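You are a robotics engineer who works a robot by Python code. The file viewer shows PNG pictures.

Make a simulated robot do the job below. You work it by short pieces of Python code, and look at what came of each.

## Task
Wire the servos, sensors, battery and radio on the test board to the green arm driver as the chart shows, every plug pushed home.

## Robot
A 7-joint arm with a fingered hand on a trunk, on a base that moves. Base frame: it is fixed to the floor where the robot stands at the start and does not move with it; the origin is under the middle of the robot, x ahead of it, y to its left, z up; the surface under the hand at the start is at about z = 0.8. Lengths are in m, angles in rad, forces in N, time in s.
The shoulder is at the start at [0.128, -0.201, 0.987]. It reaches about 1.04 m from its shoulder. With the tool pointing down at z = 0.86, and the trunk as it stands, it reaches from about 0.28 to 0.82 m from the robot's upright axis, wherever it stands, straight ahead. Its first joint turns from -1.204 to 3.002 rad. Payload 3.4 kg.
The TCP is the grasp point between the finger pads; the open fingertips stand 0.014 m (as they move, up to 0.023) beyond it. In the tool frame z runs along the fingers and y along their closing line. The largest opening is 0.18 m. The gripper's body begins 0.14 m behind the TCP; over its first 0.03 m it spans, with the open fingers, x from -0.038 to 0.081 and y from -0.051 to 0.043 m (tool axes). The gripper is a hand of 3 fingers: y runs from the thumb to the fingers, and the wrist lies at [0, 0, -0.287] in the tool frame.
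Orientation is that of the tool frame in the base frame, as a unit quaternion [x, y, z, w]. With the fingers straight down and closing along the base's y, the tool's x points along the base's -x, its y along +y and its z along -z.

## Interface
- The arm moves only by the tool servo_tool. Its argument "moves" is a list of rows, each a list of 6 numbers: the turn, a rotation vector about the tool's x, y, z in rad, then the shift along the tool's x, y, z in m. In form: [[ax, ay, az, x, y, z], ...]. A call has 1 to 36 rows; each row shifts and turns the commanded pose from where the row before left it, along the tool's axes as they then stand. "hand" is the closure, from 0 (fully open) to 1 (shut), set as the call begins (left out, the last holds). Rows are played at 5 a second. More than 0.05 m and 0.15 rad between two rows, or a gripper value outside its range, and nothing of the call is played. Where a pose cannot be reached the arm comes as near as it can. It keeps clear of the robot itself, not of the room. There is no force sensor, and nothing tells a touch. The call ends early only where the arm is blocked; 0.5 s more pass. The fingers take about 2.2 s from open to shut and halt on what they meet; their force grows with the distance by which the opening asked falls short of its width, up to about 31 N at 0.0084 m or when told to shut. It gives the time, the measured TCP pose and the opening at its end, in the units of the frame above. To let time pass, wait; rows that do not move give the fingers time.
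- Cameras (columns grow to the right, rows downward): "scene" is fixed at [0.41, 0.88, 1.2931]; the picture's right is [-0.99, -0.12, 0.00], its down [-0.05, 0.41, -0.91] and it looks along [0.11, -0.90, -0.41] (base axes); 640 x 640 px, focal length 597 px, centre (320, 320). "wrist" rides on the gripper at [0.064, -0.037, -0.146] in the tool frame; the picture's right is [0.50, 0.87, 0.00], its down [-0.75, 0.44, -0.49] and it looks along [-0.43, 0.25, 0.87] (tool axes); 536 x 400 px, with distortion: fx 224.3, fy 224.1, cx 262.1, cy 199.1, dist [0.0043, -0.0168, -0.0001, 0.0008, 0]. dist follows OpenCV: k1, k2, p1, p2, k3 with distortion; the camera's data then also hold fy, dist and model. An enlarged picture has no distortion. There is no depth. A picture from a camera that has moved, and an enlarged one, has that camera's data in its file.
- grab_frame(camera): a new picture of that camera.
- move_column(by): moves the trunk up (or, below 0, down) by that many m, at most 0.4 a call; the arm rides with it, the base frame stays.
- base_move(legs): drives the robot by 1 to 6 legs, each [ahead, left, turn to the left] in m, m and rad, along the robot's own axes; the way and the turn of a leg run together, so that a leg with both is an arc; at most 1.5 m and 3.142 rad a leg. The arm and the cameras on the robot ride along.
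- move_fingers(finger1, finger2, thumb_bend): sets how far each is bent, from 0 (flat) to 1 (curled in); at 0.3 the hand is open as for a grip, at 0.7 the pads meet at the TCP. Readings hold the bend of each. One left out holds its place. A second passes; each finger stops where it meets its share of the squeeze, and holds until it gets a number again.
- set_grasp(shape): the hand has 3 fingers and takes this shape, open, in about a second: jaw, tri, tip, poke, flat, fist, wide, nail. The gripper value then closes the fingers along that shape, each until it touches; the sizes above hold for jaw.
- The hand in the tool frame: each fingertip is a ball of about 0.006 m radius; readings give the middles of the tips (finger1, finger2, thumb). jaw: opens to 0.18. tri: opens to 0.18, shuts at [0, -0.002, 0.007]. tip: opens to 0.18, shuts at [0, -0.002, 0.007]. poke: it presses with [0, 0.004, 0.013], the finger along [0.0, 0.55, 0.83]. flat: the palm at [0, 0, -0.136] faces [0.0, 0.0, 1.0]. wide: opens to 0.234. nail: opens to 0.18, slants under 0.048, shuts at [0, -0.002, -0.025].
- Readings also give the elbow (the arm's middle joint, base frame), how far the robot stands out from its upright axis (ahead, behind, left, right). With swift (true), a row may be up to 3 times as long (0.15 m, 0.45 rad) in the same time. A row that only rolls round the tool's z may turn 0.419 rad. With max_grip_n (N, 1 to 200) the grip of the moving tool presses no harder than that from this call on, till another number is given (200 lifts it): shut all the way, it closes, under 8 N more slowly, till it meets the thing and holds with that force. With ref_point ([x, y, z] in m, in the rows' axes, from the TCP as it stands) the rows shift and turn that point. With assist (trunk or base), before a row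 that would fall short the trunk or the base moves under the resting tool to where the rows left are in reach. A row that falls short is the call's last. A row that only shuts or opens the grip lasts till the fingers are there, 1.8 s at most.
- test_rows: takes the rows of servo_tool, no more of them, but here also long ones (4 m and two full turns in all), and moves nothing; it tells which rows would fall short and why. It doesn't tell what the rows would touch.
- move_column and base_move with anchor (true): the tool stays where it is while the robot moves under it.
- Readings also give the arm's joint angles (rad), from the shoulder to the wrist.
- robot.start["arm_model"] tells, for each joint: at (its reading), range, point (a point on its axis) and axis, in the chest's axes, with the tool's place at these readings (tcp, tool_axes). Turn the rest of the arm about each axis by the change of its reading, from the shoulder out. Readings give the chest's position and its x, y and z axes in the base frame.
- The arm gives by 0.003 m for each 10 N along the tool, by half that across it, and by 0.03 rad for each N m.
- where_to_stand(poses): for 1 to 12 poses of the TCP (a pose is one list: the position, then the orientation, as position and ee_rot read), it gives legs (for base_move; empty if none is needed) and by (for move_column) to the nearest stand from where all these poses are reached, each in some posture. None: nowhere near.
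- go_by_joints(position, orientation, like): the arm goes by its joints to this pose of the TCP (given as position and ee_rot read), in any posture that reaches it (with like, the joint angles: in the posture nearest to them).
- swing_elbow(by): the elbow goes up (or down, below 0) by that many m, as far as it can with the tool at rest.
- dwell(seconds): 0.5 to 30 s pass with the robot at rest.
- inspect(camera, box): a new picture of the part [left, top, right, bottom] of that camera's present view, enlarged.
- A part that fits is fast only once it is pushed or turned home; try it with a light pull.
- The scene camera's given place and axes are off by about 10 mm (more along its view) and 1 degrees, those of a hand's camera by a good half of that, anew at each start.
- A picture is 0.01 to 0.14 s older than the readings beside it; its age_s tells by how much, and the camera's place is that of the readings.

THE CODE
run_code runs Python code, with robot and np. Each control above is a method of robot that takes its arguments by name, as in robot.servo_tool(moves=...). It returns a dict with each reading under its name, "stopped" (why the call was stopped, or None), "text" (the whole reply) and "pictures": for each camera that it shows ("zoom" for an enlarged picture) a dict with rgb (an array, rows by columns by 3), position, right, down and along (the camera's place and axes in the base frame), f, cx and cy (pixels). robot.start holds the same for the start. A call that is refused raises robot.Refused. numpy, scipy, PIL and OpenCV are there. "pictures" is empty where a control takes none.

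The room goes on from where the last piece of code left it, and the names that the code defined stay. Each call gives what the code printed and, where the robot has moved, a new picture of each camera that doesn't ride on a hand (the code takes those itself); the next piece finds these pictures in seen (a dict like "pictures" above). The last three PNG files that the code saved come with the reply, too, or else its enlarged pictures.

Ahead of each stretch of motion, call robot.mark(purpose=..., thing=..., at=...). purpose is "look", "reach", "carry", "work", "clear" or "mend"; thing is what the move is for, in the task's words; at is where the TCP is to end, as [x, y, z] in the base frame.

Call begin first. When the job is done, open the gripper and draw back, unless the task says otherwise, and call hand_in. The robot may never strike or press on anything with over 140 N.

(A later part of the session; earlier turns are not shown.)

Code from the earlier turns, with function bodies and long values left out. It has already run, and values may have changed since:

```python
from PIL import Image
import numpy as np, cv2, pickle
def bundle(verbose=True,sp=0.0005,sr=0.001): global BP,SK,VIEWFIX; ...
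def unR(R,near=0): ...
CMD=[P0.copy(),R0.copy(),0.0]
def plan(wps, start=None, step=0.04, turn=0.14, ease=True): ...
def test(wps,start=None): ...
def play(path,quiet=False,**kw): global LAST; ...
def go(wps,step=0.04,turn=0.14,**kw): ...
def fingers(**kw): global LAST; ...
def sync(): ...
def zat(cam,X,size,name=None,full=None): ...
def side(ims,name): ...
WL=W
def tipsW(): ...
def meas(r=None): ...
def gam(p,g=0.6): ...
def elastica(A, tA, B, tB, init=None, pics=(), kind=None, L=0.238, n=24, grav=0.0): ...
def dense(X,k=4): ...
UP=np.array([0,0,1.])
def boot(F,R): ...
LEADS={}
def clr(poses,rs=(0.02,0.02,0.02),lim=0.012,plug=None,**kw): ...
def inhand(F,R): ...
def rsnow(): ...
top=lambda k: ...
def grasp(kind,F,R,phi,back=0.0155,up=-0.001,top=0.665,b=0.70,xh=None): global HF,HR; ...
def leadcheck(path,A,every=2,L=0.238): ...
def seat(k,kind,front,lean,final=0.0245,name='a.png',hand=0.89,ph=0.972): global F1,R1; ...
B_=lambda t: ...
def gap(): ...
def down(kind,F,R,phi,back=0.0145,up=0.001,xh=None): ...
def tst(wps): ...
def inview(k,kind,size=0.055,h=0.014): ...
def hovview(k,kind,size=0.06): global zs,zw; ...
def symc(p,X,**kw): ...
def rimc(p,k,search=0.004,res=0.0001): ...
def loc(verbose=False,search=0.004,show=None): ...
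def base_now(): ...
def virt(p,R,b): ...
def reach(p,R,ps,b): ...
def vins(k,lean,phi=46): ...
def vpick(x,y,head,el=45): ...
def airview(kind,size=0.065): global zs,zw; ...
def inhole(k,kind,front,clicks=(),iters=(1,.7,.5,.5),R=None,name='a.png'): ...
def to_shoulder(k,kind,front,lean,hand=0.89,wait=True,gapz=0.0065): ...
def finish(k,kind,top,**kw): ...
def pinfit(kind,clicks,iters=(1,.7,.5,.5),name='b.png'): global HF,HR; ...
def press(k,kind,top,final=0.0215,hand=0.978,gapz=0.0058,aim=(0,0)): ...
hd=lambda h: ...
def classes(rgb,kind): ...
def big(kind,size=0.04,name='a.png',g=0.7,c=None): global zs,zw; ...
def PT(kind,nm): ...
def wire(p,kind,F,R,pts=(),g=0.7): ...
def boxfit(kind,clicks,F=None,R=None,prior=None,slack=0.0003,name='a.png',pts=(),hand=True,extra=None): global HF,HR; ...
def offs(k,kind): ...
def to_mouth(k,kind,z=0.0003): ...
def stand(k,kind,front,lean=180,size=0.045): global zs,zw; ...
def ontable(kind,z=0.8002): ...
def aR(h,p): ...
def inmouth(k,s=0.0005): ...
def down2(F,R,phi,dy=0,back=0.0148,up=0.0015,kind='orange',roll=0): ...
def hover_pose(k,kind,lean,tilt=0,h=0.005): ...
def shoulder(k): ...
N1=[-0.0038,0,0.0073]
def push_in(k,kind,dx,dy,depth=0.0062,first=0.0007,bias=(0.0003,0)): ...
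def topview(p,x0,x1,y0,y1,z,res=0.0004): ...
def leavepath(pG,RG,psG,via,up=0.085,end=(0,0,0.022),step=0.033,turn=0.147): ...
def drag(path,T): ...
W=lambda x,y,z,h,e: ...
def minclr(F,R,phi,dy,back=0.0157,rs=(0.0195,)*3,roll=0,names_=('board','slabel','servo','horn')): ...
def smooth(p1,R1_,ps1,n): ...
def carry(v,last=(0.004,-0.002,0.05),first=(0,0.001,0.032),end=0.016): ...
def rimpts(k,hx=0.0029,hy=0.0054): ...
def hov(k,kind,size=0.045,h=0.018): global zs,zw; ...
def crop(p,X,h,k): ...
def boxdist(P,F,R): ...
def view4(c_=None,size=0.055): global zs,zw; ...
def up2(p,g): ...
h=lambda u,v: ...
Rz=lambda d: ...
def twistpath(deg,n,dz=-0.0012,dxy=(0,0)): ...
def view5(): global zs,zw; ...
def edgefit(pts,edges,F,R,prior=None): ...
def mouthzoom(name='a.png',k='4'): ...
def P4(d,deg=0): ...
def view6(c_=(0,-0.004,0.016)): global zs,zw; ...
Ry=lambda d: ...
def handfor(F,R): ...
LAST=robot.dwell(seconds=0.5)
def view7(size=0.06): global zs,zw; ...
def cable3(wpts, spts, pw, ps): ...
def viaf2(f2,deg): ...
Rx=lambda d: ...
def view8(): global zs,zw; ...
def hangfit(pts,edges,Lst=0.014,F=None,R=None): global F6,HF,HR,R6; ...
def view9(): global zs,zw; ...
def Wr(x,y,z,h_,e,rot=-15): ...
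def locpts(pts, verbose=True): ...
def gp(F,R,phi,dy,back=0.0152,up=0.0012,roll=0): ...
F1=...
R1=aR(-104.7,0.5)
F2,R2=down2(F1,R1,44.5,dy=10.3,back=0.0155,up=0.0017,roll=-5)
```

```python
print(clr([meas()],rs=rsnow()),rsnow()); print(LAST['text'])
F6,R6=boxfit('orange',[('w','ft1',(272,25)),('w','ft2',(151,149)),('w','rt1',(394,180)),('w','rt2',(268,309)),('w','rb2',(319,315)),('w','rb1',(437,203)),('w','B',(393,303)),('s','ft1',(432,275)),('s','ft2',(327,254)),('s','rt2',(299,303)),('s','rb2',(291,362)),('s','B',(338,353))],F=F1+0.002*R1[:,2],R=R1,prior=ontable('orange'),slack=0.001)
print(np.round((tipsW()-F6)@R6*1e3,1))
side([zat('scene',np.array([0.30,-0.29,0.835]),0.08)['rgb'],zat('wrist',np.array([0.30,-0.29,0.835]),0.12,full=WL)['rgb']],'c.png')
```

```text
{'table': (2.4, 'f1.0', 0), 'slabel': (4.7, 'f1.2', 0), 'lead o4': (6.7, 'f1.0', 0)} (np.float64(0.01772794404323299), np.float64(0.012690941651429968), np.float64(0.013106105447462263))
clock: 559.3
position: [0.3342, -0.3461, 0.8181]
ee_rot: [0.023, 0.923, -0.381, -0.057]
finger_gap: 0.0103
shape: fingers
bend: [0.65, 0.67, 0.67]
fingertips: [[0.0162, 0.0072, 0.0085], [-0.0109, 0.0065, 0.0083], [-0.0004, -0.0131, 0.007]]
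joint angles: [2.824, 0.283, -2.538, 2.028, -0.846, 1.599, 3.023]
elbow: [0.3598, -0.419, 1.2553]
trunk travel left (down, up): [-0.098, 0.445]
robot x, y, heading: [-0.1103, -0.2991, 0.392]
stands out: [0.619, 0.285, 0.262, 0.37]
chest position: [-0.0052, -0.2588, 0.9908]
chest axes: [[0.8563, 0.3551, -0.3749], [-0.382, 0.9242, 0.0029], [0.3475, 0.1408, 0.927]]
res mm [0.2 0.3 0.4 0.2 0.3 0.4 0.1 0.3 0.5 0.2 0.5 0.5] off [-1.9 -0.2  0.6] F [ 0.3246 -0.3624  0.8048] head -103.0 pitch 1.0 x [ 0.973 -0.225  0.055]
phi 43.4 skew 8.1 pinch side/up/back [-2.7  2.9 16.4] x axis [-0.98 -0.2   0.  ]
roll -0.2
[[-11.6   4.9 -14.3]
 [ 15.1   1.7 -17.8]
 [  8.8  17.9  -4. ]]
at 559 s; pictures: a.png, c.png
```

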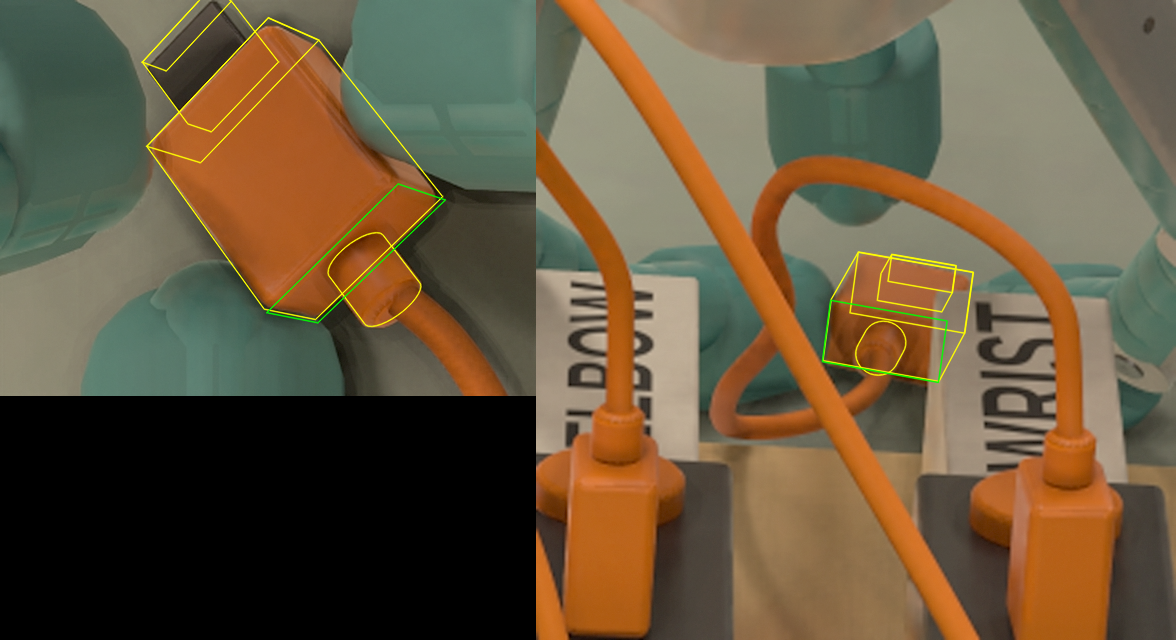

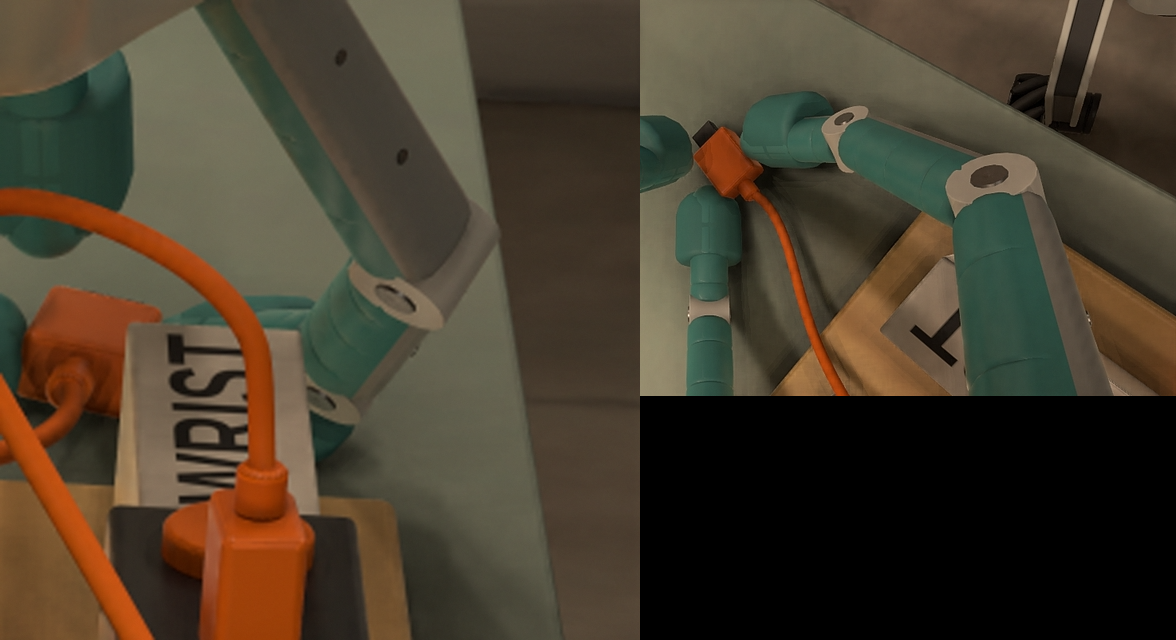

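```python
fingers(finger1=.688,finger2=.688); loc(); print(gap())
big('orange',name='b.png'); print(np.round(tipsW(),4))
```

```text
t 560.9 stop None p [ 0.3335 -0.3462  0.819 ] err mm [-0.1 -0.8  1.9] (read [ 0.4 -0.9  1. ] ) mrad [ 1.5  0.5 -6.4] q [ 2.82  0.28 -2.54  2.03 -0.85  1.6   3.02]
   bend [0.68, 0.66, 0.67] tips [[10.0, 3.7, 9.6], [-13.8, 5.3, 6.4], [-0.4, -13.1, 7.0]]
no landmarks
  n 0 true err mm [-0.1 -0.8  1.9] front above [ -96.2 -296.9  -29.3]
0.024067405344157897
[[ 0.3224 -0.3495  0.8105]
 [ 0.3464 -0.3481  0.8095]
 [ 0.3331 -0.3605  0.8232]]
at 561 s; pictures: scene, b.png
```

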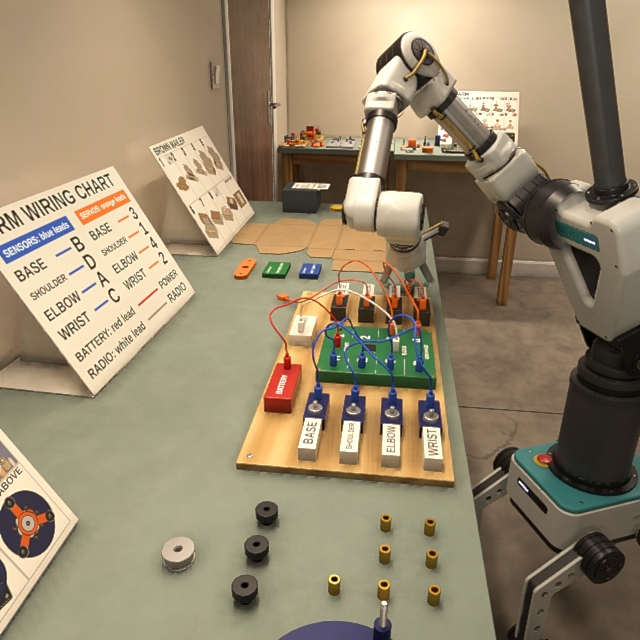

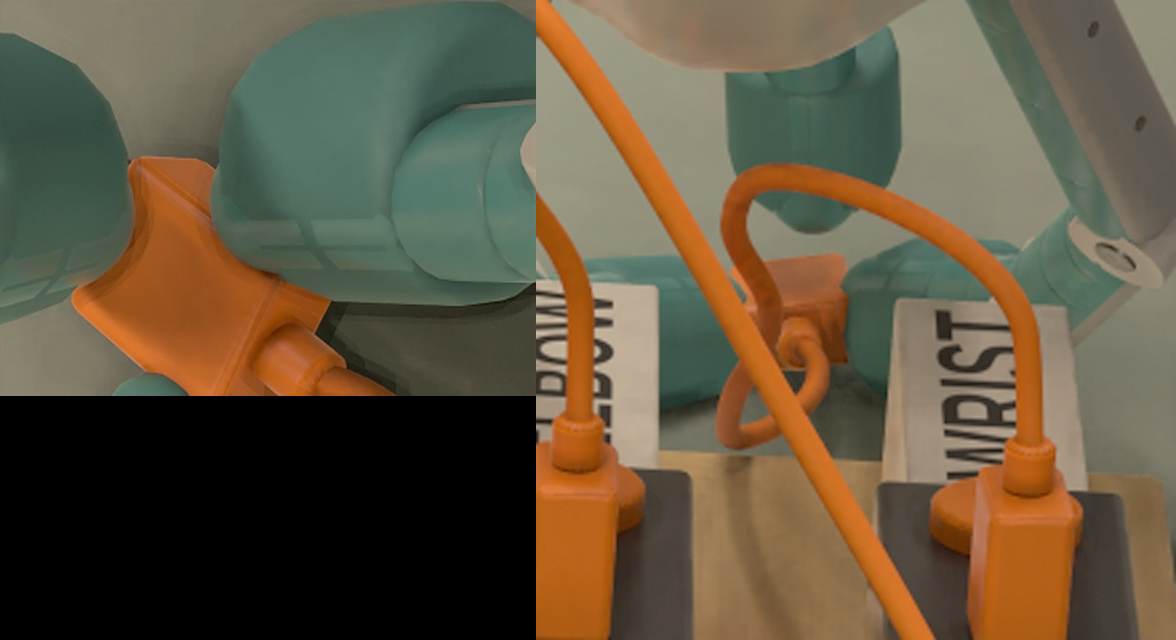

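```python
tt=tipsW(); HF,HR=inhand((tt[0]+tt[1])/2+0.0165*aR(-88,0)[:,2]-[0,0,0.002],aR(-88,0)); big('orange',name='b.png',size=0.042)
```

```text
phi 45.7 skew -6.7 pinch side/up/back [ 0.4  2.  16.5] x axis [-0.99  0.02 -0.14]
at 561 s; pictures: b.png
```

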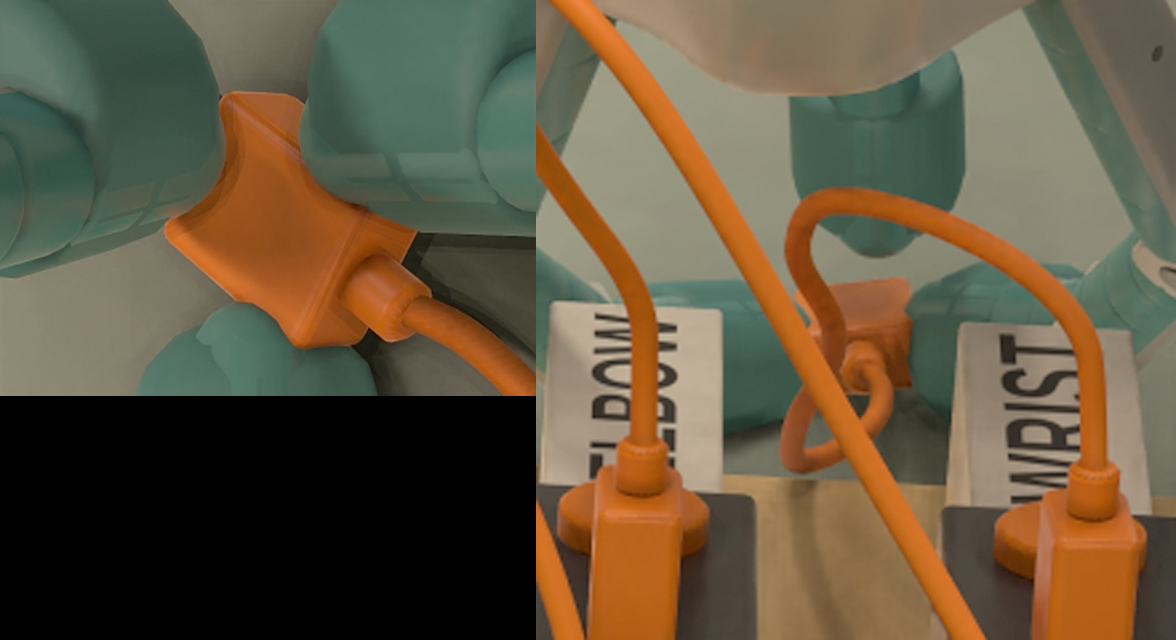

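```python
F6,R6=boxfit('orange',[('w','ft1',(230,92)),('w','fb1',(300,95)),('w','ft2',(163,229)),('w','rt1',(368,208)),('w','rt2',(300,349)),('w','rb2',(362,345)),('w','B',(408,313)),('s','ft1',(372,278)),('s','rt1',(373,324)),('s','rb1',(377,385)),('s','B',(328,374))],prior=lambda F,R:0.3*ontable('orange',0.8007)(F,R),slack=0.001)
print(np.round((tipsW()-F6)@R6*1e3,1))
LEADS.pop('o4',None)
for tilt in (2,0,-3):
    pI,RI=hover_pose('2','orange',0,tilt); psI=np.degrees(unR(RI,np.radians(90))[1]); print(tilt,pI,psI,clr([(pI-[0,0,0.008],RI)],rs=rsnow(),lim=0.02))
```

```text
res mm [0.3 0.8 0.5 0.4 0.2 0.4 0.3 0.5 0.4 0.7 0.7] off [-0.7  0.1 -0.1] F [ 0.3347 -0.3646  0.8059] head -90.1 pitch 2.8 x [ 0.987  0.006 -0.158]
phi 42.7 skew -4.9 pinch side/up/back [ 0.6  3.3 15.9] x axis [-0.99  0.11 -0.01]
roll 1.0
[[-12.8   1.9 -15.3]
 [ 11.1   4.6 -16.7]
 [ -4.3  16.6  -5. ]]
2 [ 0.4309 -0.0686  0.8667] 82.45068509158045 {'driver': (4.3, 'f2.0', 0), 'plug radio': (18.0, 'f2.2', 0), 'lead white': (2.6, 'f1.2', 0), 'lead o1': (5.7, 'f0.2', 0)}
0 [ 0.4318 -0.0686  0.8663] 82.44509500172794 {'driver': (3.8, 'f2.0', 0), 'plug radio': (15.2, 'f2.2', 0), 'lead white': (3.9, 'f1.2', 0), 'lead o1': (7.7, 'f0.2', 0)}
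-3 [ 0.4332 -0.0686  0.8657] 82.4365634510254 {'driver': (2.9, 'f2.0', 0), 'radiobox': (18.9, 'f2.1', 0), 'plug radio': (11.6, 'f2.2', 0), 'lead red': (18.6, 'f1.2', 0), 'lead white': (5.7, 'f1.2', 0), 'lead o1': (10.8, 'f0.2', 0)}
at 561 s; pictures: a.png
```

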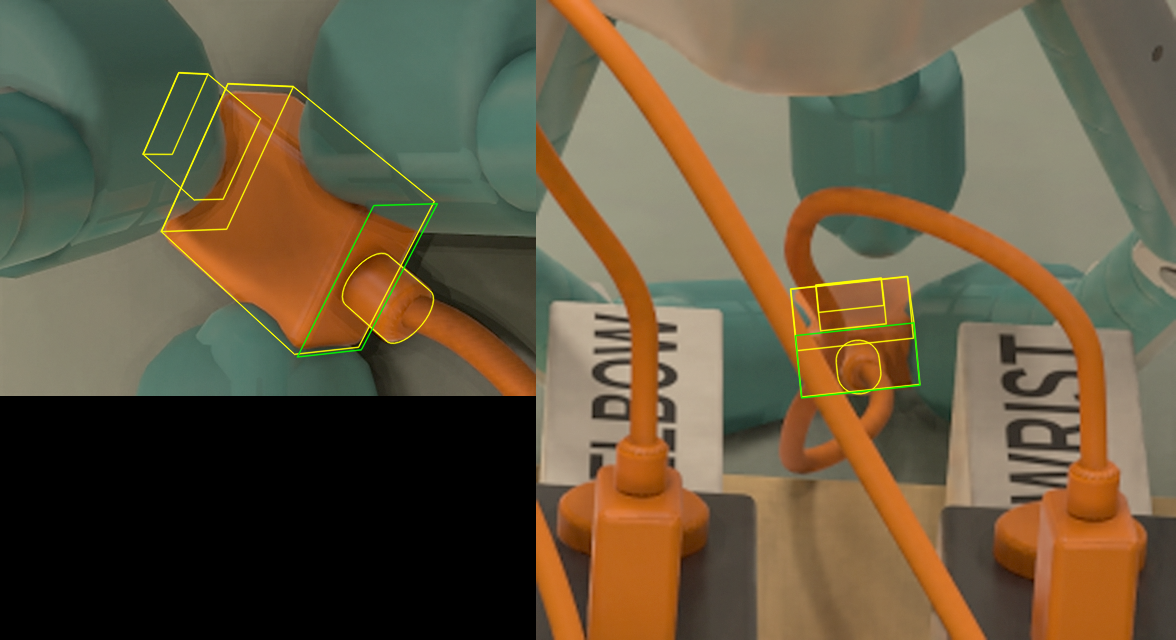

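```python
pI,RI=hover_pose('2','orange',0,2); psI=np.degrees(unR(RI,np.radians(90))[1])
sync(); c=CMD[0].copy(); Rc=CMD[1].copy(); pc=np.degrees(CMD[2]); print(pc)
wps=carry([((0.35,-0.325,0.905),-84,50),((0.395,-0.28,0.975),-58,55),((0.44,-0.195,1.025),-22,62),((0.448,-0.11,1.025),0,85),((0.44,-0.074,0.975),-4,116)],last=(0.003,0,0.055),first=(0.0,0.0,0.034),end=0.016)
path=plan(wps,step=0.028,turn=0.135); print(len(path),test(wps+[(pI-[0,0,0.01],RI,psI)])); print(clr(path[1:],rs=rsnow(),plug='orange',lim=0.02)); print(leadcheck(path,top('sWR'),every=2))
def overs(path,A,keys,every=2):
    out=[]
    for ps in path[::-1][::every][::-1]:
        B,tB=boot(ps[0]+ps[1]@HF,ps[1]@HR); X=dense(elastica(A,UP,B,tB,n=14)); s=''
        for k in keys:
            Y=dense(LEADS[k]); D=np.linalg.norm(X[:,None,:2]-Y[None,:,:2],axis=2); i,j=np.unravel_index(D.argmin(),D.shape)
            s+=f' {k}:{(X[i,2]-Y[j,2])*1e3:.0f}' if D.min()<0.004 else ''
        out.append(f'z{ps[0][2]:.3f}'+s)
    return out
print(overs(path,top('sWR'),['o3','o1','o2']))
for j in range(len(path)-9,len(path)): print(j,path[j][0].round(3),clr([path[j]],rs=rsnow(),plug='orange',lim=0.006))
```

```text
-2.6350902622942924
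25 (8, 'every row is in reach')
{'lead o1': (0.5, 'f0.1', 22), 'lead white': (-6.5, 'f1.1', 23)}
['0.187/r49/-0body', '0.171/r51/17f0.0', '0.159/r50/18f0.0', '0.164/r55/18f0.0', '0.172/r62/19f0.0', '0.185/r73/20f0.0', '0.188/r76/20f0.0', '0.191/r75/20f0.0', '0.199/r47/20f0.0', '0.194/r40/19f0.0', '0.178/r46/18f0.0', '0.152/r60/18f0.0', '0.139/r60/18f0.0']
['z0.833', 'z0.884', 'z0.929', 'z0.966', 'z0.995', 'z1.018', 'z1.025', 'z1.025 o3:108', 'z1.025 o3:84 o1:79', 'z1.008 o3:69 o1:82', 'z0.975 o3:53 o1:73', 'z0.924 o3:27 o1:48', 'z0.883 o3:5 o1:20']
16 [ 0.448 -0.108  1.025] {}
17 [ 0.447 -0.096  1.019] {}
18 [ 0.445 -0.087  1.008] {}
19 [ 0.443 -0.08   0.993] {}
20 [ 0.44  -0.074  0.975] {}
21 [ 0.437 -0.07   0.951] {}
22 [ 0.434 -0.069  0.924] {'lead o1': (3.8, 'f0.0', 0)}
23 [ 0.432 -0.069  0.896] {'lead white': (-1.5, 'f1.1', 0), 'lead o1': (0.5, 'f0.1', 0)}
24 [ 0.431 -0.069  0.883] {'lead white': (-6.5, 'f1.1', 0), 'lead o1': (1.0, 'f0.1', 0)}
at 561 s; pictures: scene
```

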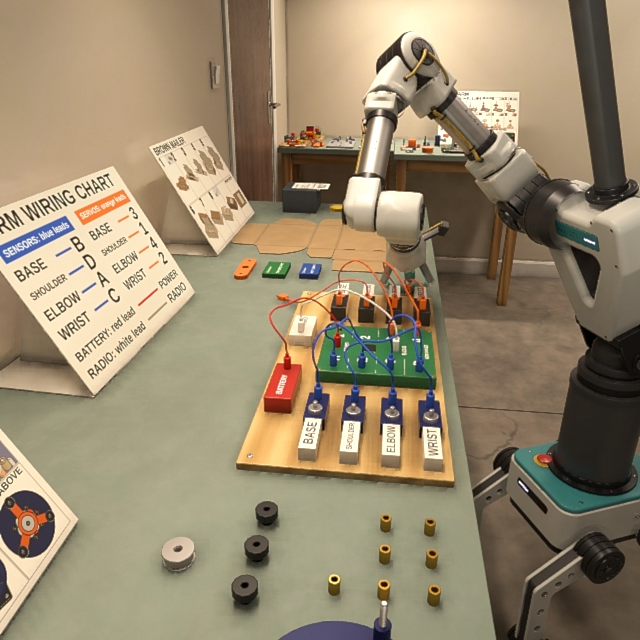

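```python
robot.mark(purpose='carry',thing='WRIST servo lead to socket 2',at=pI.tolist())
play(path[:4],quiet=True); print(gap())
if gap()>0.0215:
    play(path[4:]); airview('orange'); big('orange',name='b.png')
    Image.fromarray(zat('scene',np.array([0.40,-0.09,0.89]),0.2)['rgb']).save('c.png')
```

```text
0.022460854836804406
t 567.1 stop None p [ 0.4314 -0.0668  0.8816] err mm [ 0.5  1.8 -1.1] (read [ 0.5  1.8 -0.1] ) mrad [ 0.3 -5.1  5.4] q [ 2.2   0.34 -1.84  1.05 -0.65  1.86  1.27]
   bend [0.66, 0.69, 0.67] tips [[13.6, 4.0, 9.6], [-8.6, 3.7, 6.2], [-0.4, -13.1, 7.0]]
  n 1 true err mm [-0.9  1.5 -0.1] front above [-1.1  1.4 28.9]
gap 22.5
at 567 s; pictures: scene, a.png, b.png, c.png
```

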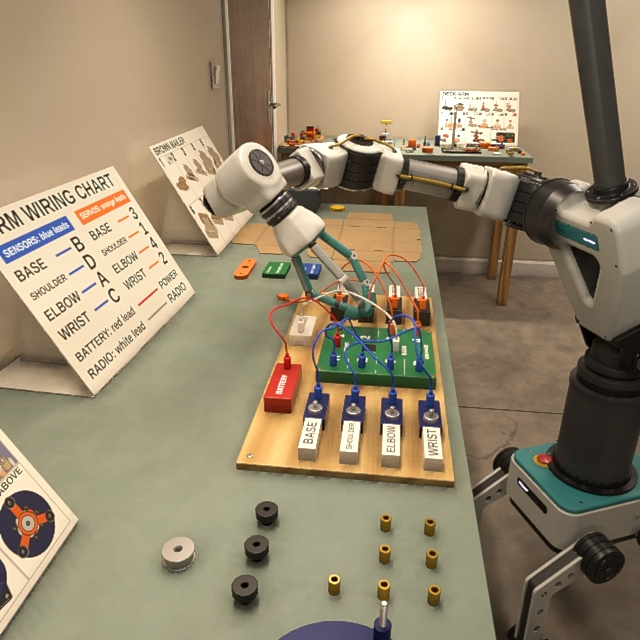

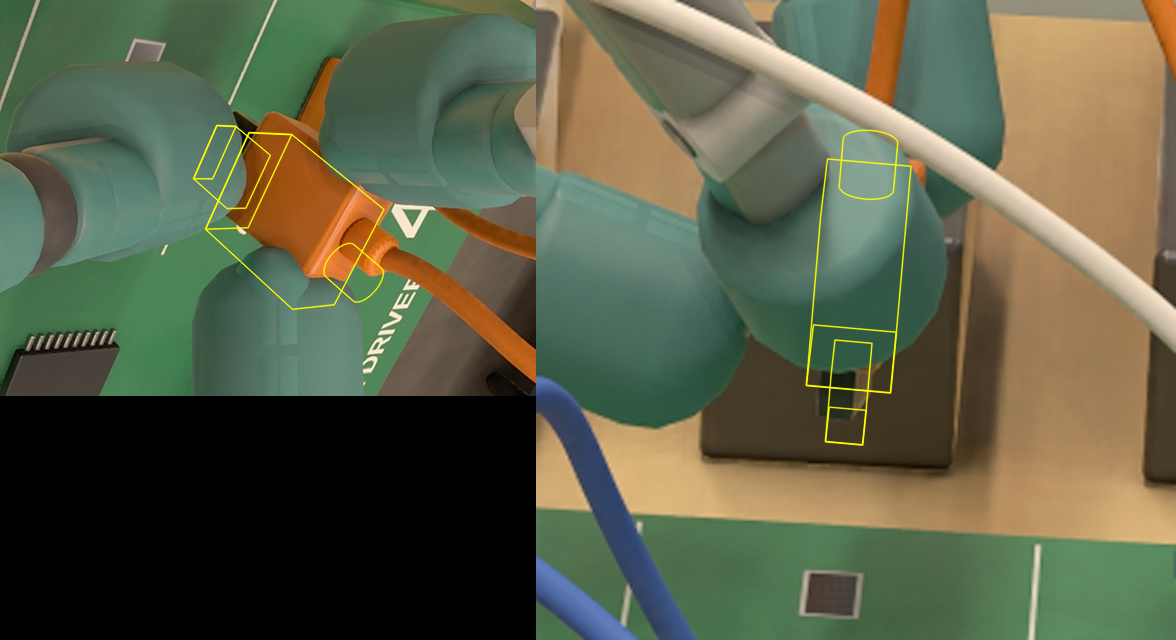

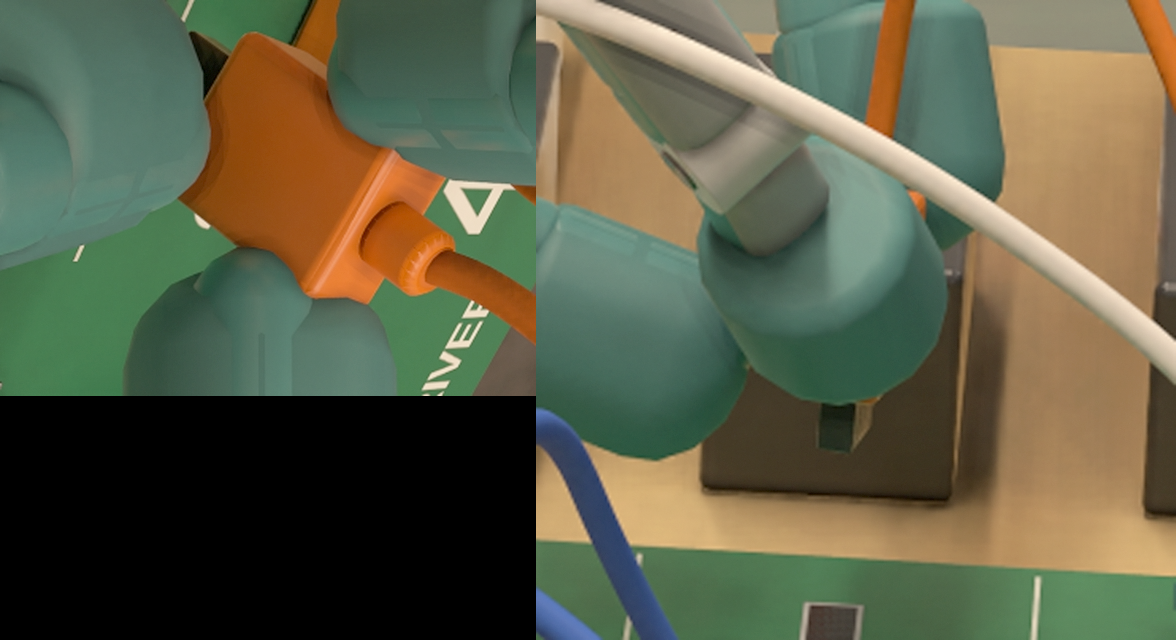

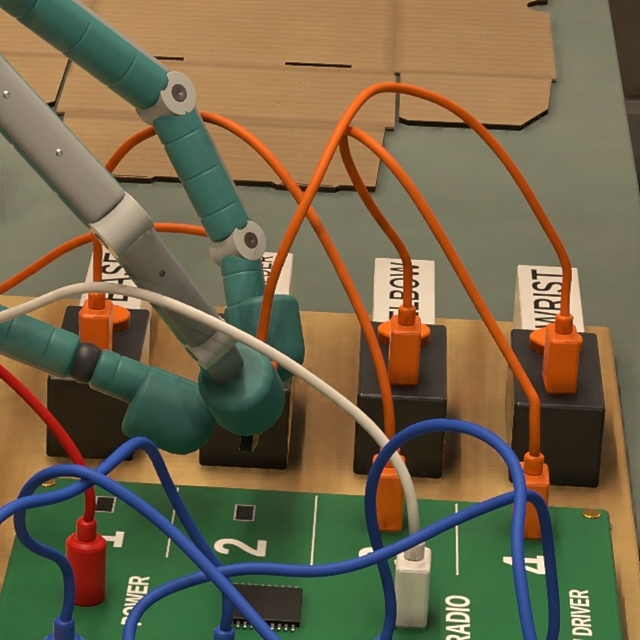

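```python
N2=[0.0038,0,0.0073]; loc(verbose=True)
F6,R6=boxfit('orange',[('w','ft1',(248,32)),('w','ft2',(177,201)),('w','rt1',(385,147)),('w','rt2',(307,298)),('w','rb2',(369,304)),('w','B',(436,266)),('w',N1,(193,32)),('s',N2,(299,451)),('s',N2,(299,451)),('s',[0,0,-0.031],(345,133))],slack=0.0005)
offs('2','orange'); print(np.round((tipsW()-F6)@R6*1e3,1))
mouthzoom('c.png','2') if 0 else None
Image.fromarray(gam(zat('scene',F6+0.003*R6[:,2],0.02),0.55)['rgb']).save('c.png')
```

```text
{'1': (np.float64(0.99), np.float64(0.61), np.float64(0.1)), '2': (np.float64(0.42), np.float64(-0.01), np.float64(4.0))}
fix [ 1.4  0.2  0.3 -0.4  1.8  0.2] {'1': 0.03}
  n 1 true err mm [-0.9  1.5 -0.1] front above [-1.1  1.4 28.9]
res mm [0.7 1.8 1.1 0.9 0.1 0.4 0.1 0.3 0.3 2.2] off [ 0.5  0.  -0.2] F [ 0.4188 -0.0676  0.8632] head 19.3 pitch 85.6 x [0.092 0.995 0.032]
phi 44.5 skew -6.4 pinch side/up/back [ 1.2  3.8 16. ] x axis [-0.99  0.08 -0.08]
roll 6.7
tip [-0.3 -2.  20.7] top leans [-4.1 -1.4] yaw -3.9
[[-11.8   2.9 -16.1]
 [ 10.5   5.4 -15.8]
 [  1.   16.8  -4.4]]
at 567 s; pictures: a.png, c.png
```

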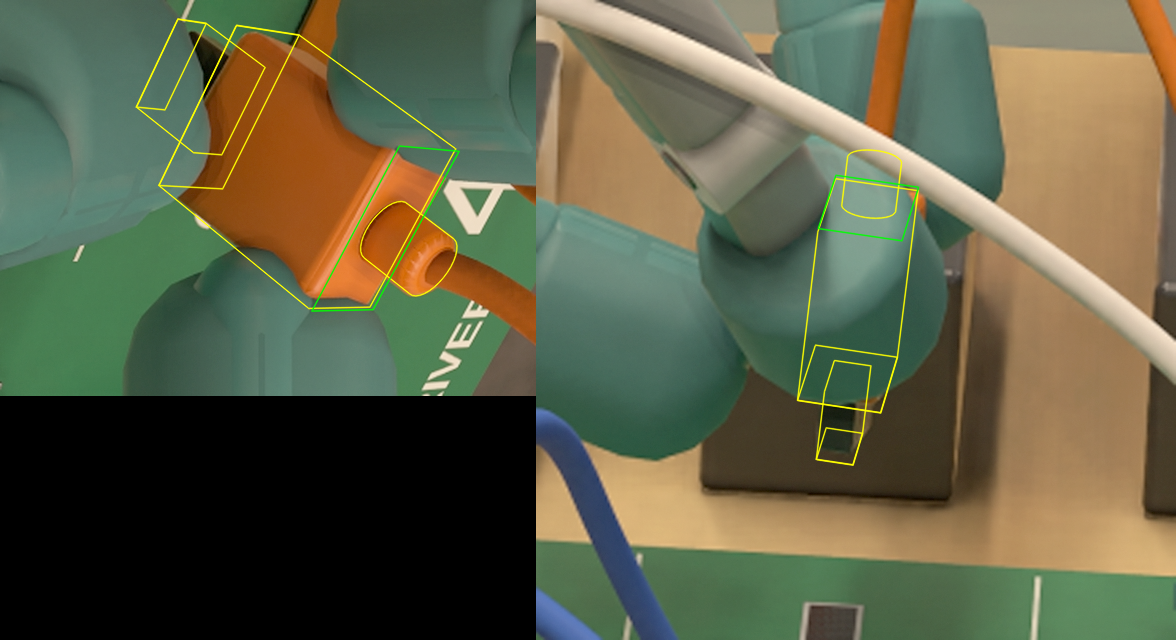

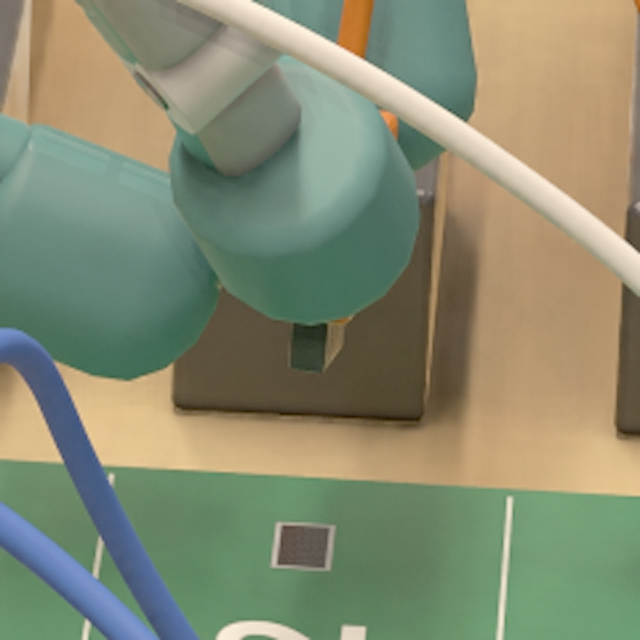

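```python
F6,R6=boxfit('orange',[('w','ft1',(248,32)),('w','rt1',(386,148)),('w','rt2',(307,298)),('w','rb2',(369,304)),('w','B',(436,266)),('w',N1,(193,32)),('s',[0.0042,0.0019,0.0073],(281,448)),('s',[0.0042,-0.0019,0.0073],(316,452)),('s',[-0.0042,-0.0019,0.0073],(333,425)),('s','rb1',(388,196)),('s','fb2',(341,404))],slack=0.0005)
offs('2','orange'); print(np.round((tipsW()-F6)@R6*1e3,1))
```

```text
res mm [0.5 1.4 0.6 0.4 0.3 0.1 0.2 0.3 0.2 0.7 0.1] off [ 0.  -0.1  0.2] F [ 0.419  -0.0677  0.8632] head 17.5 pitch 85.1 x [0.154 0.987 0.037]
phi 45.0 skew -6.5 pinch side/up/back [ 1.1  4.  15.8] x axis [-0.99  0.03 -0.13]
roll 10.3
tip [-0.3 -2.  20.9] top leans [-4.6 -1.5] yaw -7.5
[[-11.6   3.6 -16.1]
 [ 10.8   4.7 -15.8]
 [  2.1  16.6  -4.3]]
at 567 s; pictures: a.png
```

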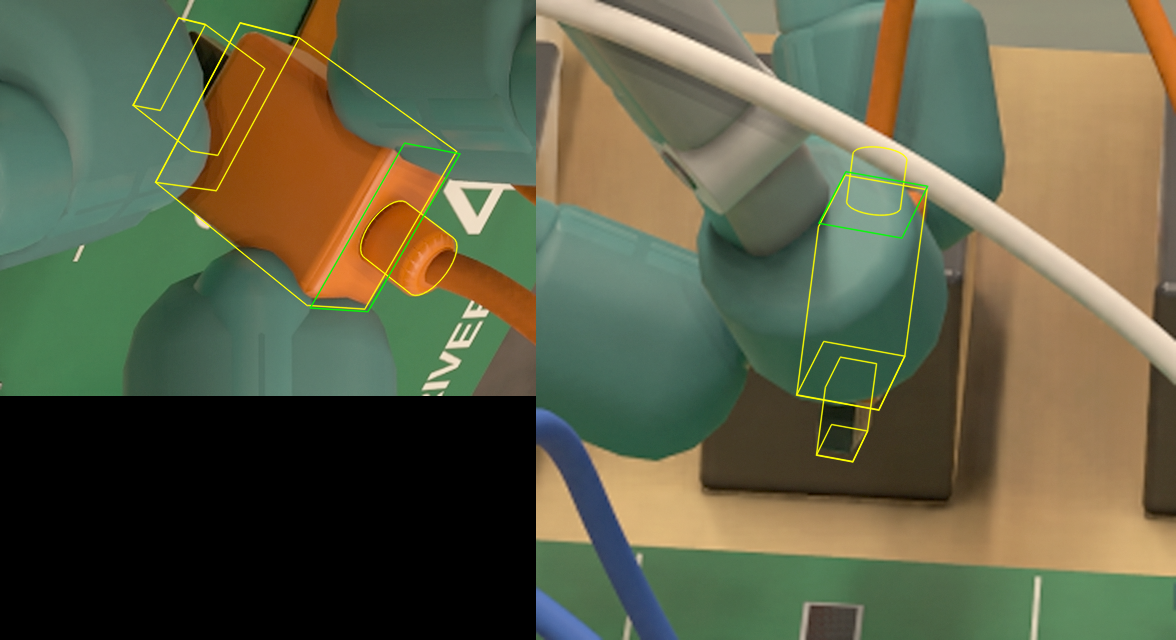

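```python
sync(); pI,RI=hover_pose('2','orange',0,1); print(pI,clr([(pI-[0,0,0.008],RI)],rs=rsnow(),lim=0.016))
go([(pI,RI)],step=0.008); loc(verbose=True); hov('2','orange'); print(gap())
Image.fromarray(zat('scene',np.array([0.40,-0.09,0.89]),0.2)['rgb']).save('c.png')
```

```text
[ 0.4318 -0.0628  0.866 ] {'driver': (3.4, 'f2.0', 0), 'plug radio': (5.3, 'f2.2', 0), 'lead white': (-4.0, 'f2.2', 0)}
t 568.4 stop None p [ 0.4312 -0.0609  0.865 ] err mm [-0.6  1.8 -1. ] (read [ 1.6  1.8 -0. ] ) mrad [ 6.2 -0.7 -2.4] q [ 2.15  0.23 -1.86  0.88 -0.65  2.    1.13]
   bend [0.66, 0.69, 0.67] tips [[13.6, 4.0, 9.6], [-8.6, 3.7, 6.2], [-0.4, -13.1, 7.0]]
{'1': (np.float64(0.9), np.float64(0.72), np.float64(0.1)), '2': (np.float64(-0.2), np.float64(-0.02), np.float64(6.5))}
fix [ 0.2 -0.2  0.   0.4  0.4  0.2] {'1': 0.01}
  n 1 true err mm [-0.8  1.5 -1. ] front above [-0.9  1.6 12. ]
tip [-0.7  1.6  4. ] top leans [-1.  -0.3] yaw -0.1
0.022460854836804406
at 568 s; pictures: scene, a.png, b.png, c.png
```

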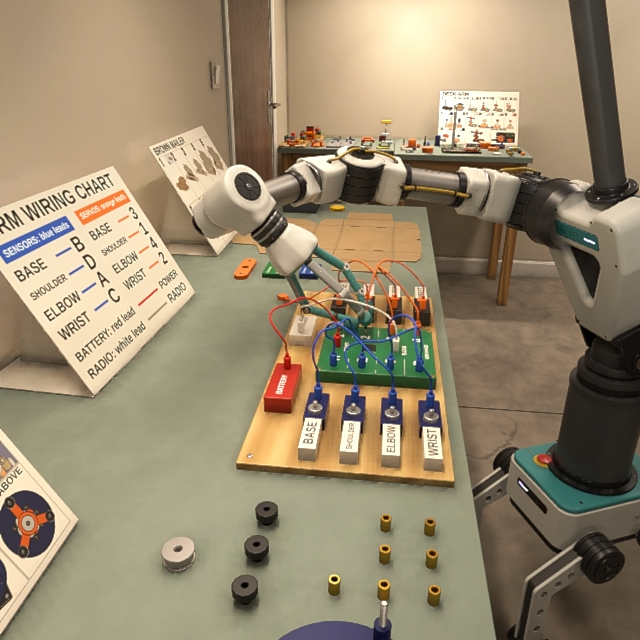

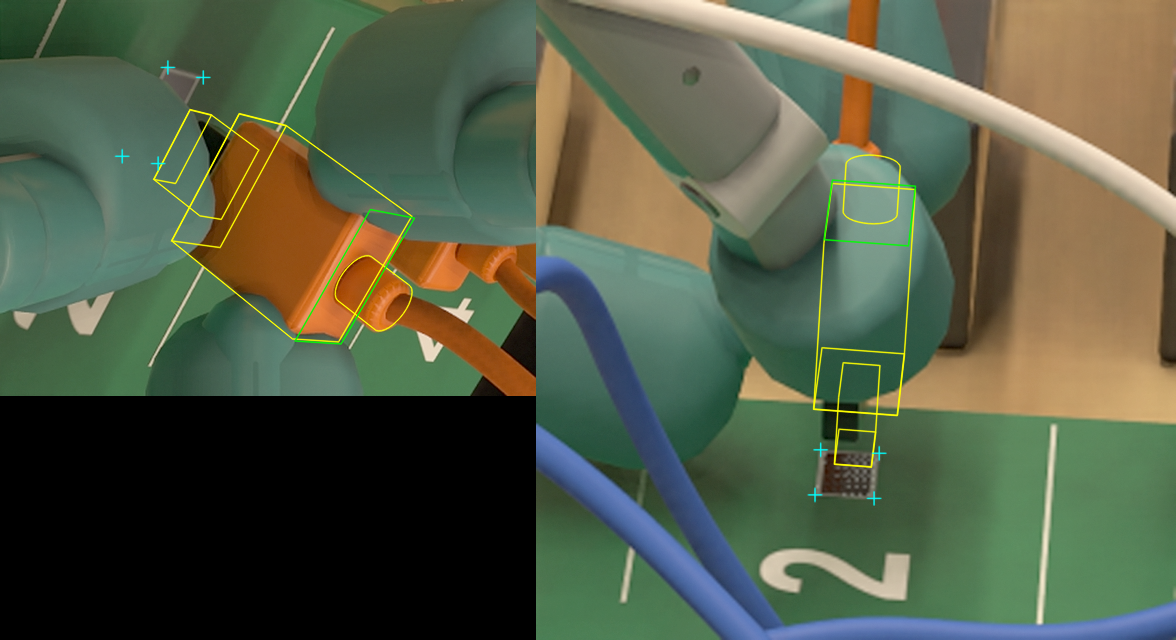

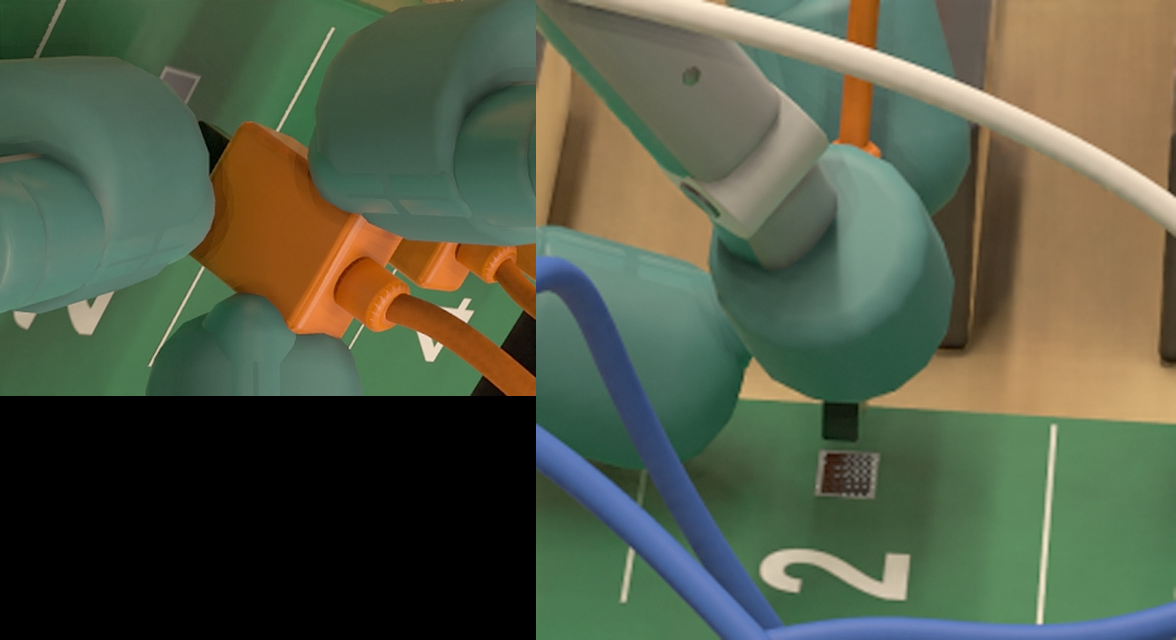

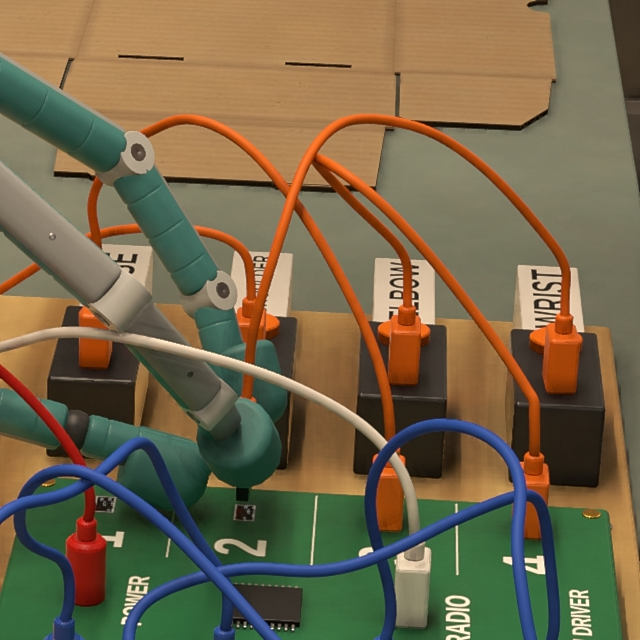

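```python
F6,R6=boxfit('orange',[('w','ft1',(246,121)),('w','rt2',(290,332)),('w','rb2',(343,337)),('w','B',(395,310)),('w',N1,(200,120)),('s',[0.0042,0.0019,0.0073],(286,438)),('s',[0.0042,-0.0019,0.0073],(321,440)),('s',N2,(304,440)),('s','B',(318,155))],slack=0.0004)
offs('2','orange'); print(np.round((tipsW()-F6)@R6*1e3,1)); print(np.round(tipsW(),4))
```

```text
res mm [0.6 0.9 0.5 0.2 0.5 0.3 0.3 0.  0.6] off [-0.  -0.1  0.2] F [ 0.4208 -0.0647  0.8477] head 37.5 pitch 89.0 x [0.025 1.    0.002]
phi 44.1 skew -6.3 pinch side/up/back [ 0.   2.1 14.4] x axis [-0.99  0.03 -0.12]
roll 10.2
tip [0.9 0.8 5.4] top leans [-0.2 -0.1] yaw -0.0
[[-10.9   1.5 -14.6]
 [ 11.5   2.7 -14.4]
 [  2.8  14.8  -3.1]]
[[ 0.4221 -0.0756  0.8623]
 [ 0.4237 -0.0532  0.8622]
 [ 0.4356 -0.0622  0.8509]]
at 568 s; pictures: a.png
```

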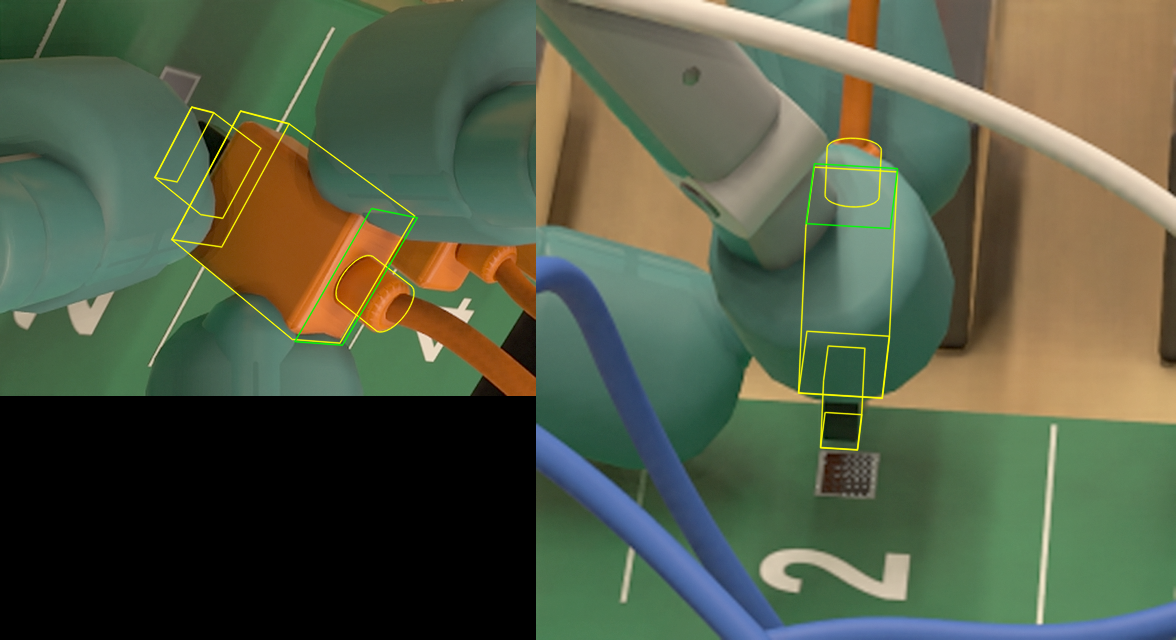

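```python
robot.mark(purpose='work',thing='orange plug into socket 2',at=(SK['2']+[0,0,0.033]).tolist())
to_mouth('2','orange',z=0.0); print(gap(),clr([meas()],rs=rsnow()))
```

```text
t 570.0 stop None p [ 0.4308 -0.0633  0.8595] err mm [ 0.6 -1.3 -0.1] (read [ 1.6 -0.5 -0.3] ) mrad [-7.8  6.9  0.5] q [ 2.14  0.23 -1.87  0.89 -0.66  1.99  1.13]
   bend [0.66, 0.69, 0.67] tips [[13.6, 4.0, 9.6], [-8.6, 3.7, 6.2], [-0.4, -13.1, 7.0]]
  n 1 true err mm [ 0.5 -1.1  0.1] front above [ 0.3 -1.3  8.2]
tip [ 0.3 -1.3  0.2] top leans [0.3 0.3] yaw -0.0
0.022460854836804406 {'driver': (5.0, 'f2.0', 0), 'plug radio': (6.9, 'f2.2', 0), 'lead white': (-3.2, 'f2.2', 0)}
at 570 s; pictures: scene, a.png, b.png
```

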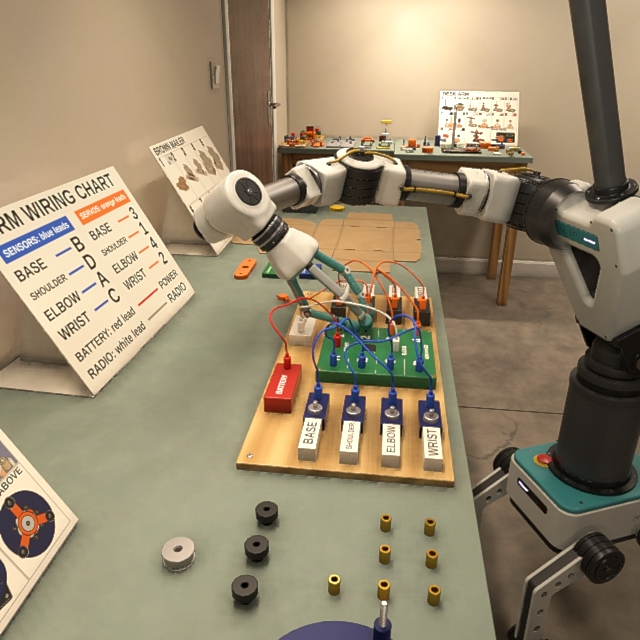

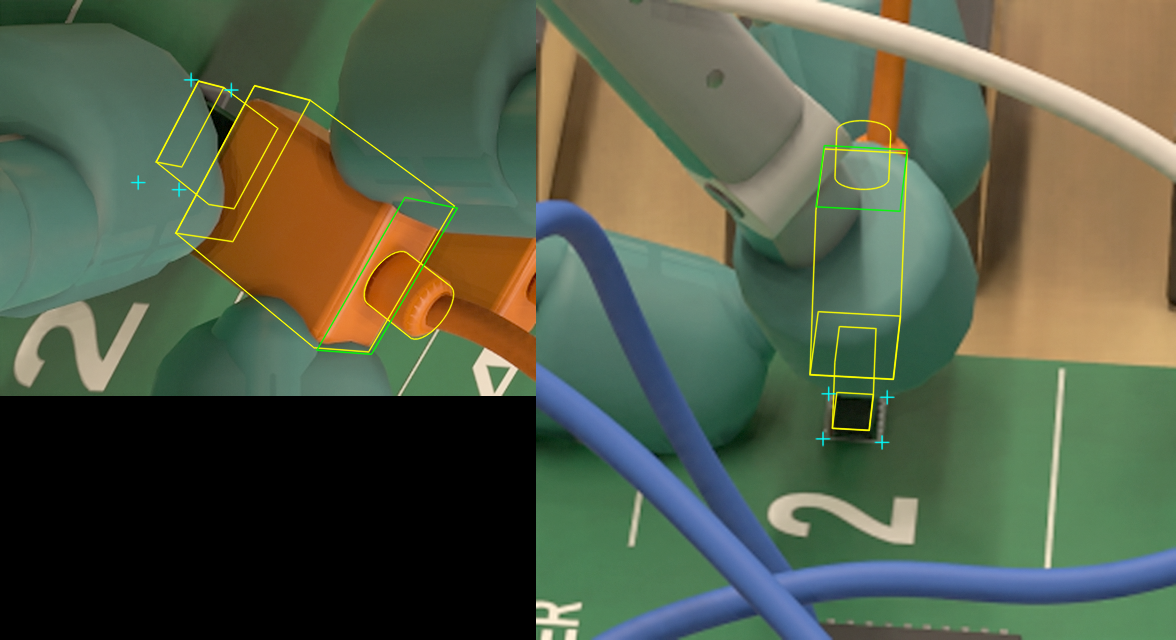

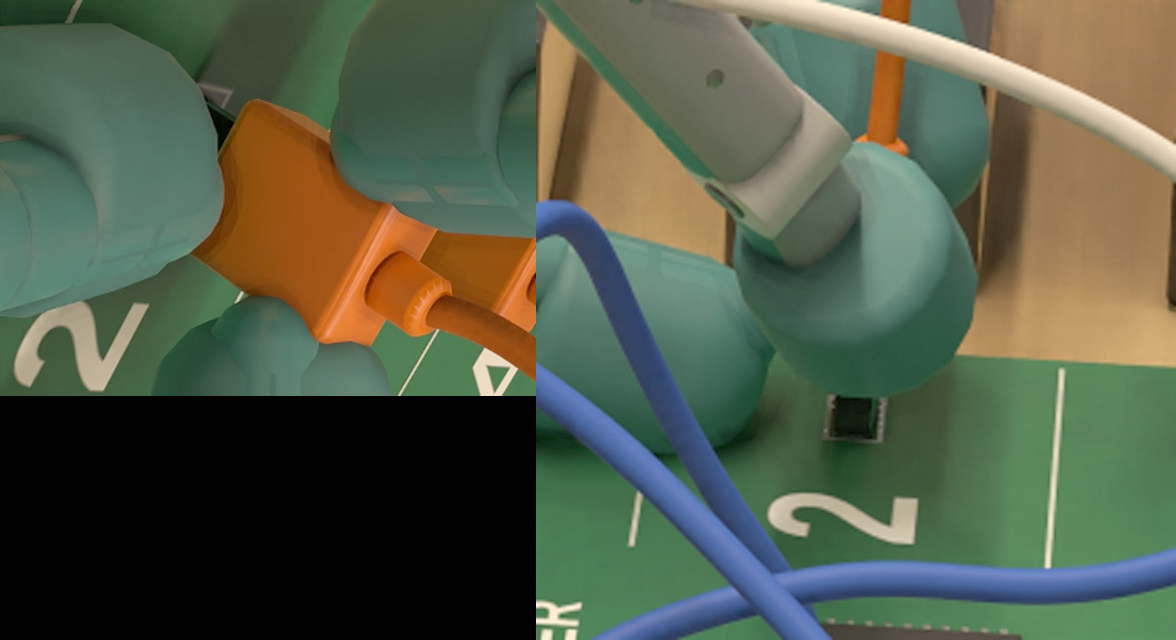

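```python
F6,R6=boxfit('orange',[('w','ft1',(253,98)),('w','rt2',(313,342)),('w','rb2',(372,347)),('w','B',(428,310)),('w',N1,(206,96)),('s',N2,(318,438)),('s',N2,(318,438)),('s','B',(346,150))],slack=0.0004)
offs('2','orange'); print((F6-SK['2'])*1e3, np.round((tipsW()-F6)@R6*1e3,1))
side([gam(zat('wrist',SK['2']+[0,-0.004,0.002],0.016,full=WL),0.5)['rgb'],gam(zat('scene',SK['2']+[0,0,0.002],0.016),0.5)['rgb']],'c.png')
```

```text
res mm [0.4 0.6 0.7 0.1 0.2 0.1 0.1 0.1] off [ 0.3  0.1 -0.2] F [ 0.4192 -0.0659  0.8412] head 1.8 pitch 87.4 x [0.031 0.999 0.002]
phi 46.7 skew -6.6 pinch side/up/back [ 1.   3.7 15.8] x axis [-0.99  0.03 -0.13]
roll 10.5
tip [-0.3 -0.4 -1.3] top leans [-2.3 -0.1] yaw -0.4
[-0.7819 -0.4388  6.759 ] [[-11.5   3.4 -15.9]
 [ 10.9   4.4 -15.5]
 [  2.2  16.1  -3.7]]
at 570 s; pictures: a.png, c.png
```

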